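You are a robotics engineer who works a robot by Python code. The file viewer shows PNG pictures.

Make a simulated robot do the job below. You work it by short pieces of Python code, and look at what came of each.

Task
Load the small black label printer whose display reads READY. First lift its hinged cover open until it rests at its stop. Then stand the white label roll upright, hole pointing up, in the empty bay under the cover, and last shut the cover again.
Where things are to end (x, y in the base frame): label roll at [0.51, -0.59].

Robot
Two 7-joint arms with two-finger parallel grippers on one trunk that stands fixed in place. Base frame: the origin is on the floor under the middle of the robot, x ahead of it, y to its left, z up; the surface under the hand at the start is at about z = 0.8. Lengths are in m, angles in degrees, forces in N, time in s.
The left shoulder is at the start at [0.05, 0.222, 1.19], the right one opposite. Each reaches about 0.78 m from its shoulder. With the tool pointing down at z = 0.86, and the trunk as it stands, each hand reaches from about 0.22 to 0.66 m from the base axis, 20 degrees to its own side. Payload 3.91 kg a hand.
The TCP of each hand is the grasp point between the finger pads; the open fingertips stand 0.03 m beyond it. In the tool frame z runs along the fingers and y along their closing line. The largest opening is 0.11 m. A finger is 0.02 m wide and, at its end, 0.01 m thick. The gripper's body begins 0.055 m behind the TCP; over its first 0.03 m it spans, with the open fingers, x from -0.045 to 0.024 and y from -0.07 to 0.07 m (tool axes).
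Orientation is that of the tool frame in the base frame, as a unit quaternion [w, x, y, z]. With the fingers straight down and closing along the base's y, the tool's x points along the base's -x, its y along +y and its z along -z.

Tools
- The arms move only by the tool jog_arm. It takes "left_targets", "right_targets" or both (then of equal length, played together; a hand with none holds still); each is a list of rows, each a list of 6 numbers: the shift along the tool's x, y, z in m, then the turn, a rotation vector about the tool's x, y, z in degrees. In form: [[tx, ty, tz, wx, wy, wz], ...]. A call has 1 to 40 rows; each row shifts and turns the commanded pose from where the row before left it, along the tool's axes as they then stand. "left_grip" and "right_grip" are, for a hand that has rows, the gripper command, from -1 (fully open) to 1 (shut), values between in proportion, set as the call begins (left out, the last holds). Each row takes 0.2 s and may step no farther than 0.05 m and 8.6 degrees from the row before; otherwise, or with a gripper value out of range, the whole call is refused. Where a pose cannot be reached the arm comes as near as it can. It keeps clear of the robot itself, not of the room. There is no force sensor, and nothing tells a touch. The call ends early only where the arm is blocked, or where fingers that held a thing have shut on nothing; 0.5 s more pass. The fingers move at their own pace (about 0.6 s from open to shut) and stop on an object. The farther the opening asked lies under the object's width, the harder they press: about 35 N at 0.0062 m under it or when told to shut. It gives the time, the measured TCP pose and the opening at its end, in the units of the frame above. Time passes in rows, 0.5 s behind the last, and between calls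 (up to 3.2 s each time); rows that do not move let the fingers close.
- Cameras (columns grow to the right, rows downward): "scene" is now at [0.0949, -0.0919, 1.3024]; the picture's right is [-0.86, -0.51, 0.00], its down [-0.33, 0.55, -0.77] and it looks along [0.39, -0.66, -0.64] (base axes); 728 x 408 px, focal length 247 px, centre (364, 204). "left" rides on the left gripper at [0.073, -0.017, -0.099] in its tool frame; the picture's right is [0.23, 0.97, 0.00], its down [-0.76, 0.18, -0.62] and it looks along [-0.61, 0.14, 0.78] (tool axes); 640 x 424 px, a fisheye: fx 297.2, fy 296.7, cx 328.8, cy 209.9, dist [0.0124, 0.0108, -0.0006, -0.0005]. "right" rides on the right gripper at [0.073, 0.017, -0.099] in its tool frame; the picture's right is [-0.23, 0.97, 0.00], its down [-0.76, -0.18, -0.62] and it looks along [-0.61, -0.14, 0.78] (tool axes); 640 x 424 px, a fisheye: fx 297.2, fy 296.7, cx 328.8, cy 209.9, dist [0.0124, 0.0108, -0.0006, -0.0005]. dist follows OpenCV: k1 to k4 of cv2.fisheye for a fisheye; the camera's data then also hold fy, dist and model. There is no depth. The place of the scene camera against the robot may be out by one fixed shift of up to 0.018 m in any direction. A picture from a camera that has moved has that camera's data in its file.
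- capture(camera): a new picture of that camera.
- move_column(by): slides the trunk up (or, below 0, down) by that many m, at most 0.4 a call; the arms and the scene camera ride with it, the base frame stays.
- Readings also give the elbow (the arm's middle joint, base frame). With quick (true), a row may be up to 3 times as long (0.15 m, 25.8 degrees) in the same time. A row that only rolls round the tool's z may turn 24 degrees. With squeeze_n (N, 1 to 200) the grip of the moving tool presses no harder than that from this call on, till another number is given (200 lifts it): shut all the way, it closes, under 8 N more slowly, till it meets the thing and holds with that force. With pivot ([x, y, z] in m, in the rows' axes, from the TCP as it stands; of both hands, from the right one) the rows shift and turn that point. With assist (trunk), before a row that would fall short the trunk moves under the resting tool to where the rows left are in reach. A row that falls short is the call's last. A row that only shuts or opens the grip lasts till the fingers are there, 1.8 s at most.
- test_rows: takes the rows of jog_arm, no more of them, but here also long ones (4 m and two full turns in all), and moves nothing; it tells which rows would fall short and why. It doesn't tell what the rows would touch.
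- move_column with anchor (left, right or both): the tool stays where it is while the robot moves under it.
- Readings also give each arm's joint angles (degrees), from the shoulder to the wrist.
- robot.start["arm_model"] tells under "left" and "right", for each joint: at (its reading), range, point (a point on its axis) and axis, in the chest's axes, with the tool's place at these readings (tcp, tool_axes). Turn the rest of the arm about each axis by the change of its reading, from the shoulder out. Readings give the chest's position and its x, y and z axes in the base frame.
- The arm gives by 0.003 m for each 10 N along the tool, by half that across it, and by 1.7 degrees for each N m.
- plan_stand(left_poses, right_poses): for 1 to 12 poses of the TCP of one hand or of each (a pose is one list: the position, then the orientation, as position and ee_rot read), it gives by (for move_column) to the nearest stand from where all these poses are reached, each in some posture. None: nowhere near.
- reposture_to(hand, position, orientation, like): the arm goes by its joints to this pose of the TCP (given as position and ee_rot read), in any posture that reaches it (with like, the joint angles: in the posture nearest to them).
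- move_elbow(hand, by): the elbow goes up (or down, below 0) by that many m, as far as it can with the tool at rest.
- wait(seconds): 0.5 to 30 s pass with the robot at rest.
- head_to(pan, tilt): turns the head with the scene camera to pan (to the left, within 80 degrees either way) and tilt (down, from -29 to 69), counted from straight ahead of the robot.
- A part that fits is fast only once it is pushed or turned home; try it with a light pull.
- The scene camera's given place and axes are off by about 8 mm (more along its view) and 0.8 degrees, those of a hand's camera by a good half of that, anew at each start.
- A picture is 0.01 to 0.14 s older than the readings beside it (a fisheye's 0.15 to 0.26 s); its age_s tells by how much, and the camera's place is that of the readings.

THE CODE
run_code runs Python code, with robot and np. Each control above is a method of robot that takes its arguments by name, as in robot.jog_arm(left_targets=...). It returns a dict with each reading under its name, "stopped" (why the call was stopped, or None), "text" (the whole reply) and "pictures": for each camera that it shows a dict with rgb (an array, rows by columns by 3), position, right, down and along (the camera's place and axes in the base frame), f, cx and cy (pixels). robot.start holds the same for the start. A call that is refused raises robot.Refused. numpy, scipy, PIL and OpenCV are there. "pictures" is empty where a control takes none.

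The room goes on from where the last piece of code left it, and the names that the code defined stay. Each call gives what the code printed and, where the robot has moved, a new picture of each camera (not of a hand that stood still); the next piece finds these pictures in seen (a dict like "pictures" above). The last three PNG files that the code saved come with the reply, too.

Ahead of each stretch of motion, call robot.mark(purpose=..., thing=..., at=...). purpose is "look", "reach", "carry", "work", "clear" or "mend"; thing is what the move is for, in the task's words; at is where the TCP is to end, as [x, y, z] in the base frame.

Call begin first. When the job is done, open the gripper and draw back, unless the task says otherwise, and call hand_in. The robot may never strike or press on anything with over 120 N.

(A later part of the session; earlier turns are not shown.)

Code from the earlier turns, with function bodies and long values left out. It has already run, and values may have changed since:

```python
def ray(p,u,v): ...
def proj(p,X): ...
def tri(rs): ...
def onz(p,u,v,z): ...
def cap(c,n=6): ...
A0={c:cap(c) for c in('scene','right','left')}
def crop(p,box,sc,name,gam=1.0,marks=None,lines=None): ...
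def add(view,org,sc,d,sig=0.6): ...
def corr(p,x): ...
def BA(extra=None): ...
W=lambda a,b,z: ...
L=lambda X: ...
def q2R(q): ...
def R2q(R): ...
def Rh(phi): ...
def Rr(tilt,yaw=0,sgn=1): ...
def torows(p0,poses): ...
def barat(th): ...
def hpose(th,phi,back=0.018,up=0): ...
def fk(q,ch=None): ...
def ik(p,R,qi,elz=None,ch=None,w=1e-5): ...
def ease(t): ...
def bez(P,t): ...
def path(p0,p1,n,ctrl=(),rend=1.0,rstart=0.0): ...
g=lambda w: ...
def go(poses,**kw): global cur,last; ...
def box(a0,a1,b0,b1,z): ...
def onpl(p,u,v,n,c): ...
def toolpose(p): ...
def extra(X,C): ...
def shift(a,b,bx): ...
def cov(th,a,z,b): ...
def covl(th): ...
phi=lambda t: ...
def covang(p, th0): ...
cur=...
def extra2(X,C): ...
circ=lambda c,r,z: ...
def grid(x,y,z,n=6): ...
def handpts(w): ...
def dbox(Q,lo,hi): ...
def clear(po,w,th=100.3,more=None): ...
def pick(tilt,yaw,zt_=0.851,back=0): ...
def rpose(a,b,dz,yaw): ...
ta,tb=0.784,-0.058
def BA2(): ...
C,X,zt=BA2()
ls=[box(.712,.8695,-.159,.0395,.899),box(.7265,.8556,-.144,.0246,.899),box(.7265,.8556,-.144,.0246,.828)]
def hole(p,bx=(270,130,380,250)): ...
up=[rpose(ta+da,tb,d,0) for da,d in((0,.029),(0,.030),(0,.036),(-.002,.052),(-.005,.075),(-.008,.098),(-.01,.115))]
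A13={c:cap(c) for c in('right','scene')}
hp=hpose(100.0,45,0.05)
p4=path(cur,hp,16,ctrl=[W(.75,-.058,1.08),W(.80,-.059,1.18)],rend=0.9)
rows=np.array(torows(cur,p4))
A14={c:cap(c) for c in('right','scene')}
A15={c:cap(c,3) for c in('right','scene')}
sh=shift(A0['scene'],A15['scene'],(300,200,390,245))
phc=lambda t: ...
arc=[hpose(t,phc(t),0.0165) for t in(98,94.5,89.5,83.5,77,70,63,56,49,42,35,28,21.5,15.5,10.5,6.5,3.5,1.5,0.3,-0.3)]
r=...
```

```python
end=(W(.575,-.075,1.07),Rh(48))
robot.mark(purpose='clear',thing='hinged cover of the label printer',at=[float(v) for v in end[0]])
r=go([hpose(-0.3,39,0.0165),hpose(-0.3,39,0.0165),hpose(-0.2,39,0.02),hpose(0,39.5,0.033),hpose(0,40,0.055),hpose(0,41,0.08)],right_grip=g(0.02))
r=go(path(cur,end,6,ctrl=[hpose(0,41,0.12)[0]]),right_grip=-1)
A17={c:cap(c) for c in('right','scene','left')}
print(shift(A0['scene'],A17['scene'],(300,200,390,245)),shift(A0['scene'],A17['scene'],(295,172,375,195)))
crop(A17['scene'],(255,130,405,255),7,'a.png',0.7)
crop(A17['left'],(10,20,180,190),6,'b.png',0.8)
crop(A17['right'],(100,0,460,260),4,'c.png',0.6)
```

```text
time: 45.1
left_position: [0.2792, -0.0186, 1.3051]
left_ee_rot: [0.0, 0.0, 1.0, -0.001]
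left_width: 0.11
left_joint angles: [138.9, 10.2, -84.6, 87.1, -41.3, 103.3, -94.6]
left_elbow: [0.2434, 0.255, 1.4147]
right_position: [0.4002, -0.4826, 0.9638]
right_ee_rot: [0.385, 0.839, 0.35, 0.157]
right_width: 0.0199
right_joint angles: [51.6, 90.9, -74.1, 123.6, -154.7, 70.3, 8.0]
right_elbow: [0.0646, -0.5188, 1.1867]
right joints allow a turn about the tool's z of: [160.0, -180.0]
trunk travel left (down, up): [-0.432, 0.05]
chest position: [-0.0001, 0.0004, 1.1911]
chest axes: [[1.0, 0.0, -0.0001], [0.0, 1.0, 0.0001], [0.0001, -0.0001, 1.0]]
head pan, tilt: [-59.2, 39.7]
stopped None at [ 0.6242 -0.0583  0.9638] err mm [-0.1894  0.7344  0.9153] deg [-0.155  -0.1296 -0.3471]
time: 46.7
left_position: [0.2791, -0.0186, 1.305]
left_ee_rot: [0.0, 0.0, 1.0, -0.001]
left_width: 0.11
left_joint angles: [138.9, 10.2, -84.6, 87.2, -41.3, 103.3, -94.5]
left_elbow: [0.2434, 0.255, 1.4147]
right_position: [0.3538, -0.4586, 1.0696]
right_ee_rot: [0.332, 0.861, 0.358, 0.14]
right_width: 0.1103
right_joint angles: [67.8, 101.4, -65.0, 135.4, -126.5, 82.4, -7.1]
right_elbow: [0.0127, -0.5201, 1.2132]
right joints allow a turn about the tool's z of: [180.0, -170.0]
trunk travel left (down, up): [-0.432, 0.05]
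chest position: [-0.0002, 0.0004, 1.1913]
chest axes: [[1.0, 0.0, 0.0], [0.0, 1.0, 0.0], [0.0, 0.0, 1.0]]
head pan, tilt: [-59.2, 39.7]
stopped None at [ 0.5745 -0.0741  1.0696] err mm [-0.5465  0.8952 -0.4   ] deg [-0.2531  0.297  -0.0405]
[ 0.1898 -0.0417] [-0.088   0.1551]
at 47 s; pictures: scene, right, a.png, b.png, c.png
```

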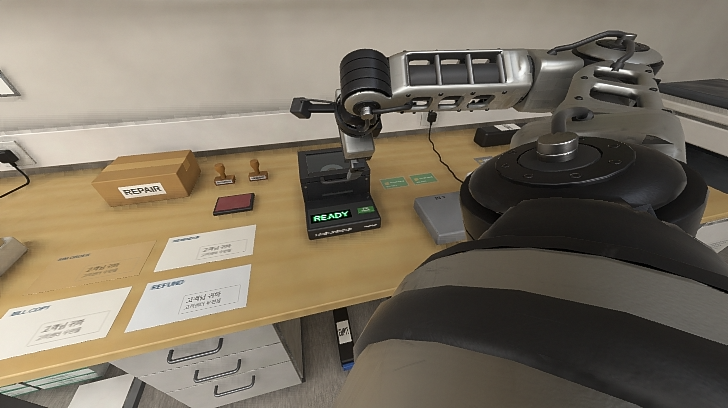

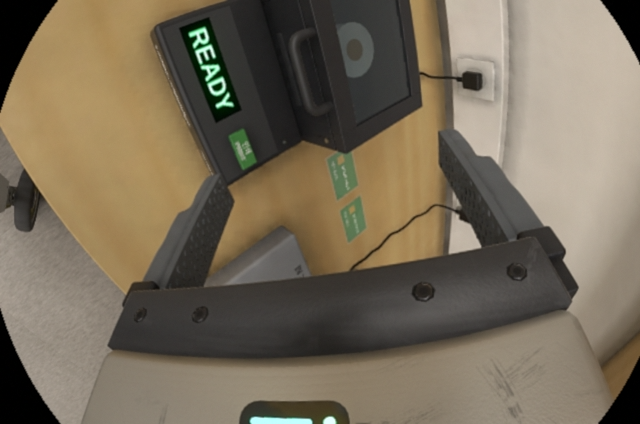

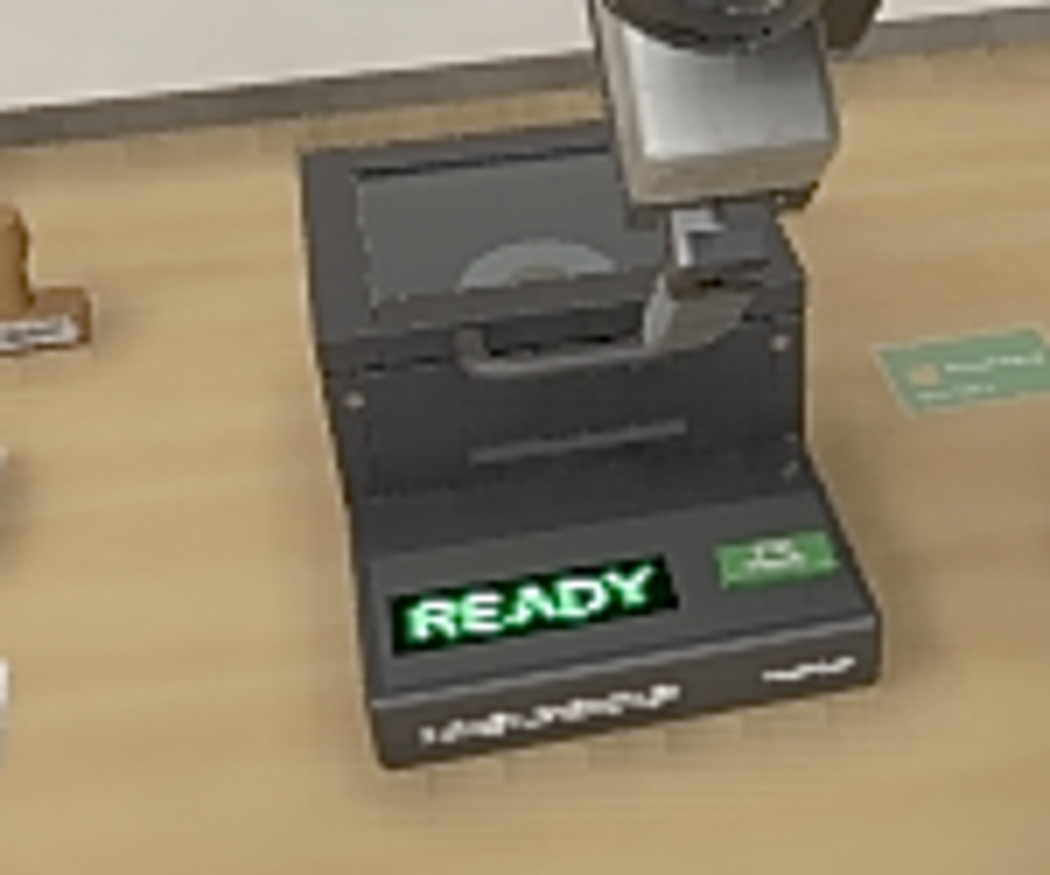

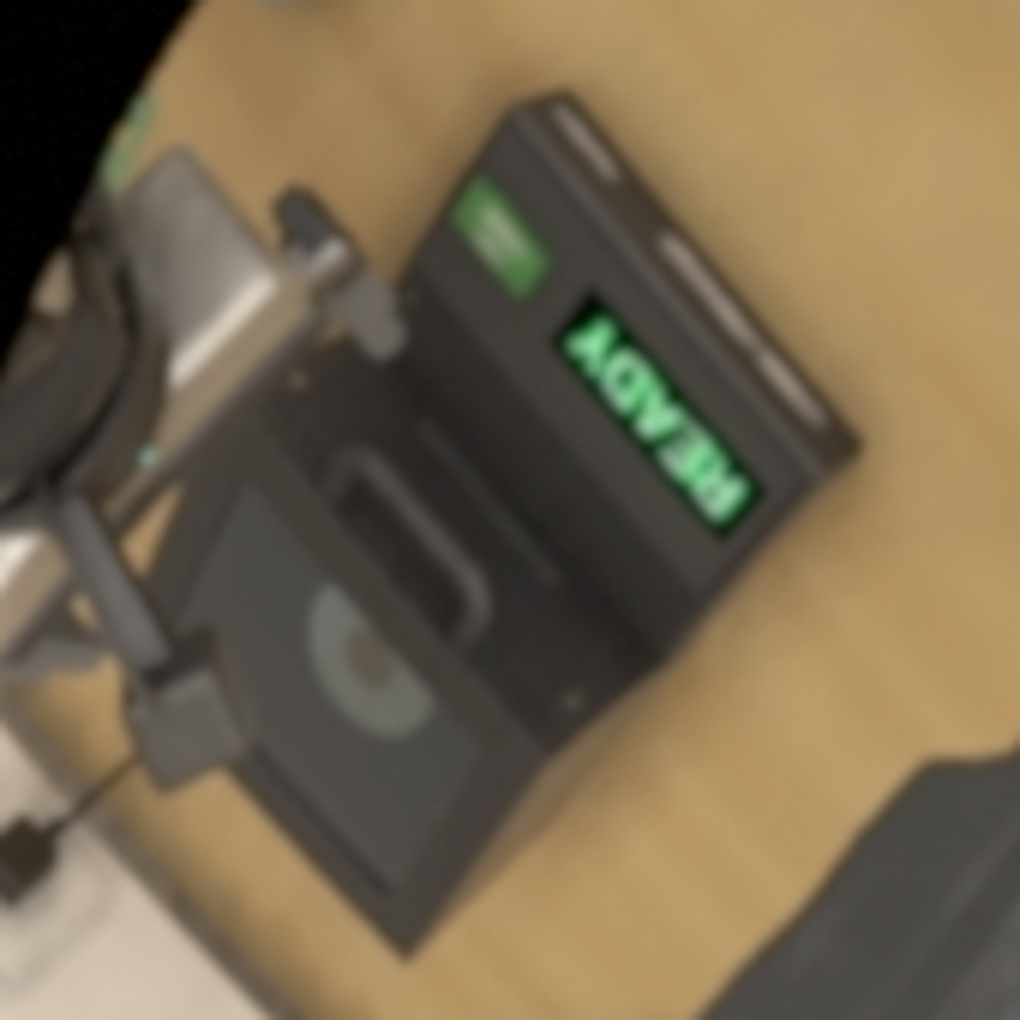

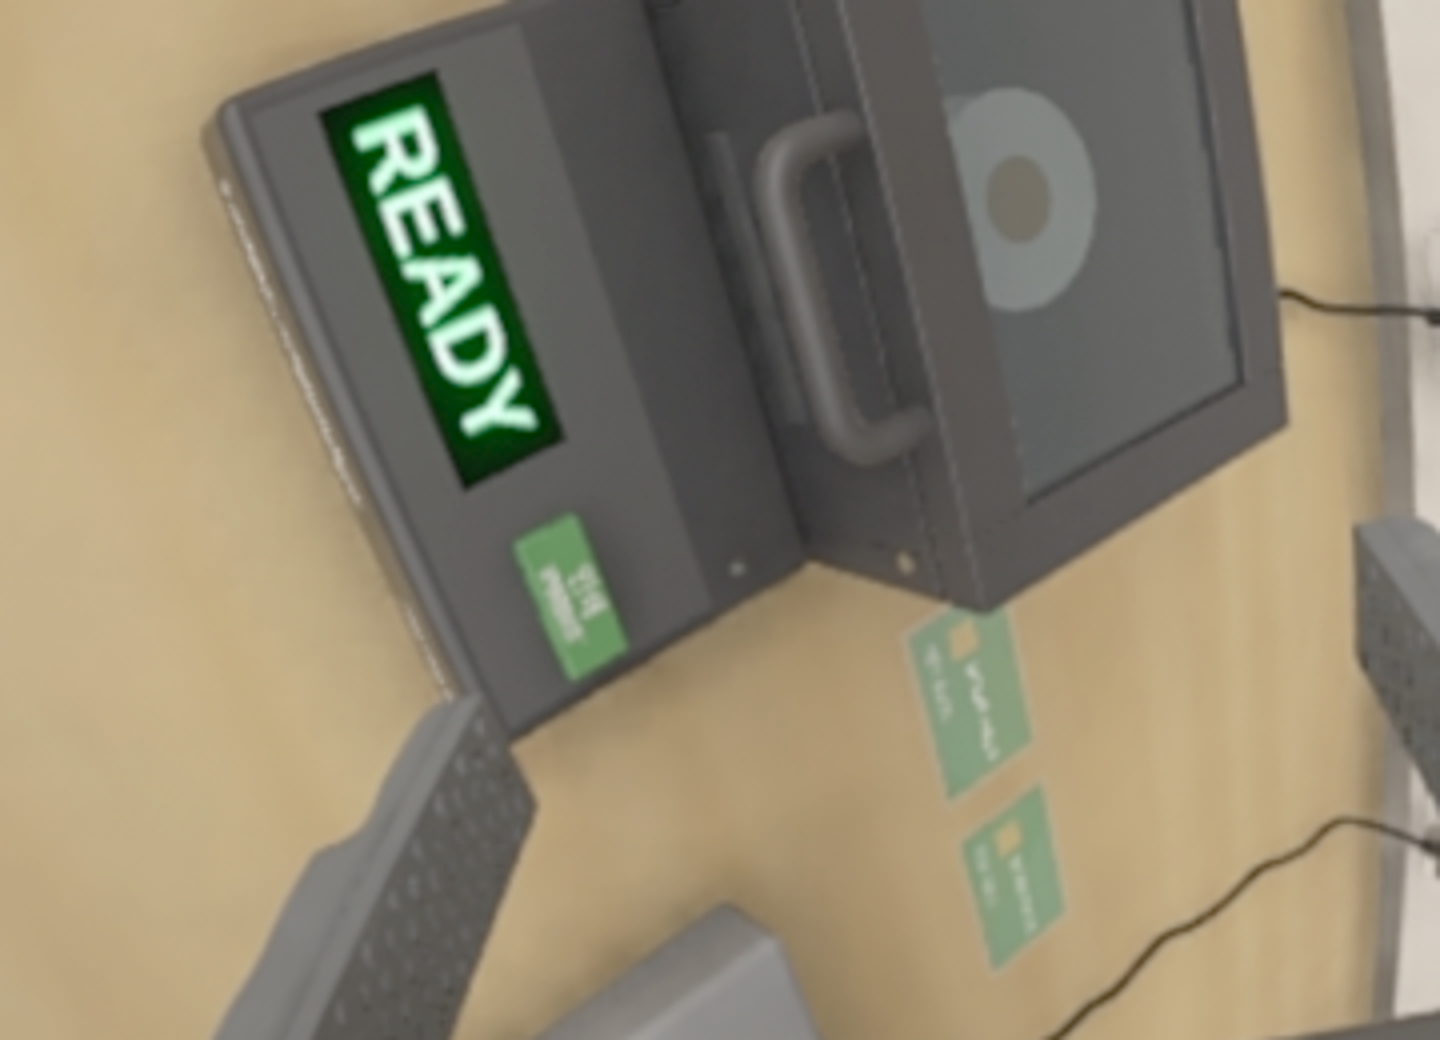

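```python
print(tri([ray(corr(A17['right'],C['right']),100+1018/4,199/4),ray(corr(A17['left'],C['left']),10+370/6,20+660/6),ray(corr(A13['right'],C['right']),100+705/3,456/3)]))
```

```text
(array([ 0.5151, -0.5967,  0.8842]), [0.0005, 0.0005, 0.0001])
at 47 s; pictures: none, as the robot has not moved
```

Request:
hand_in()

```text
Handed in.
```

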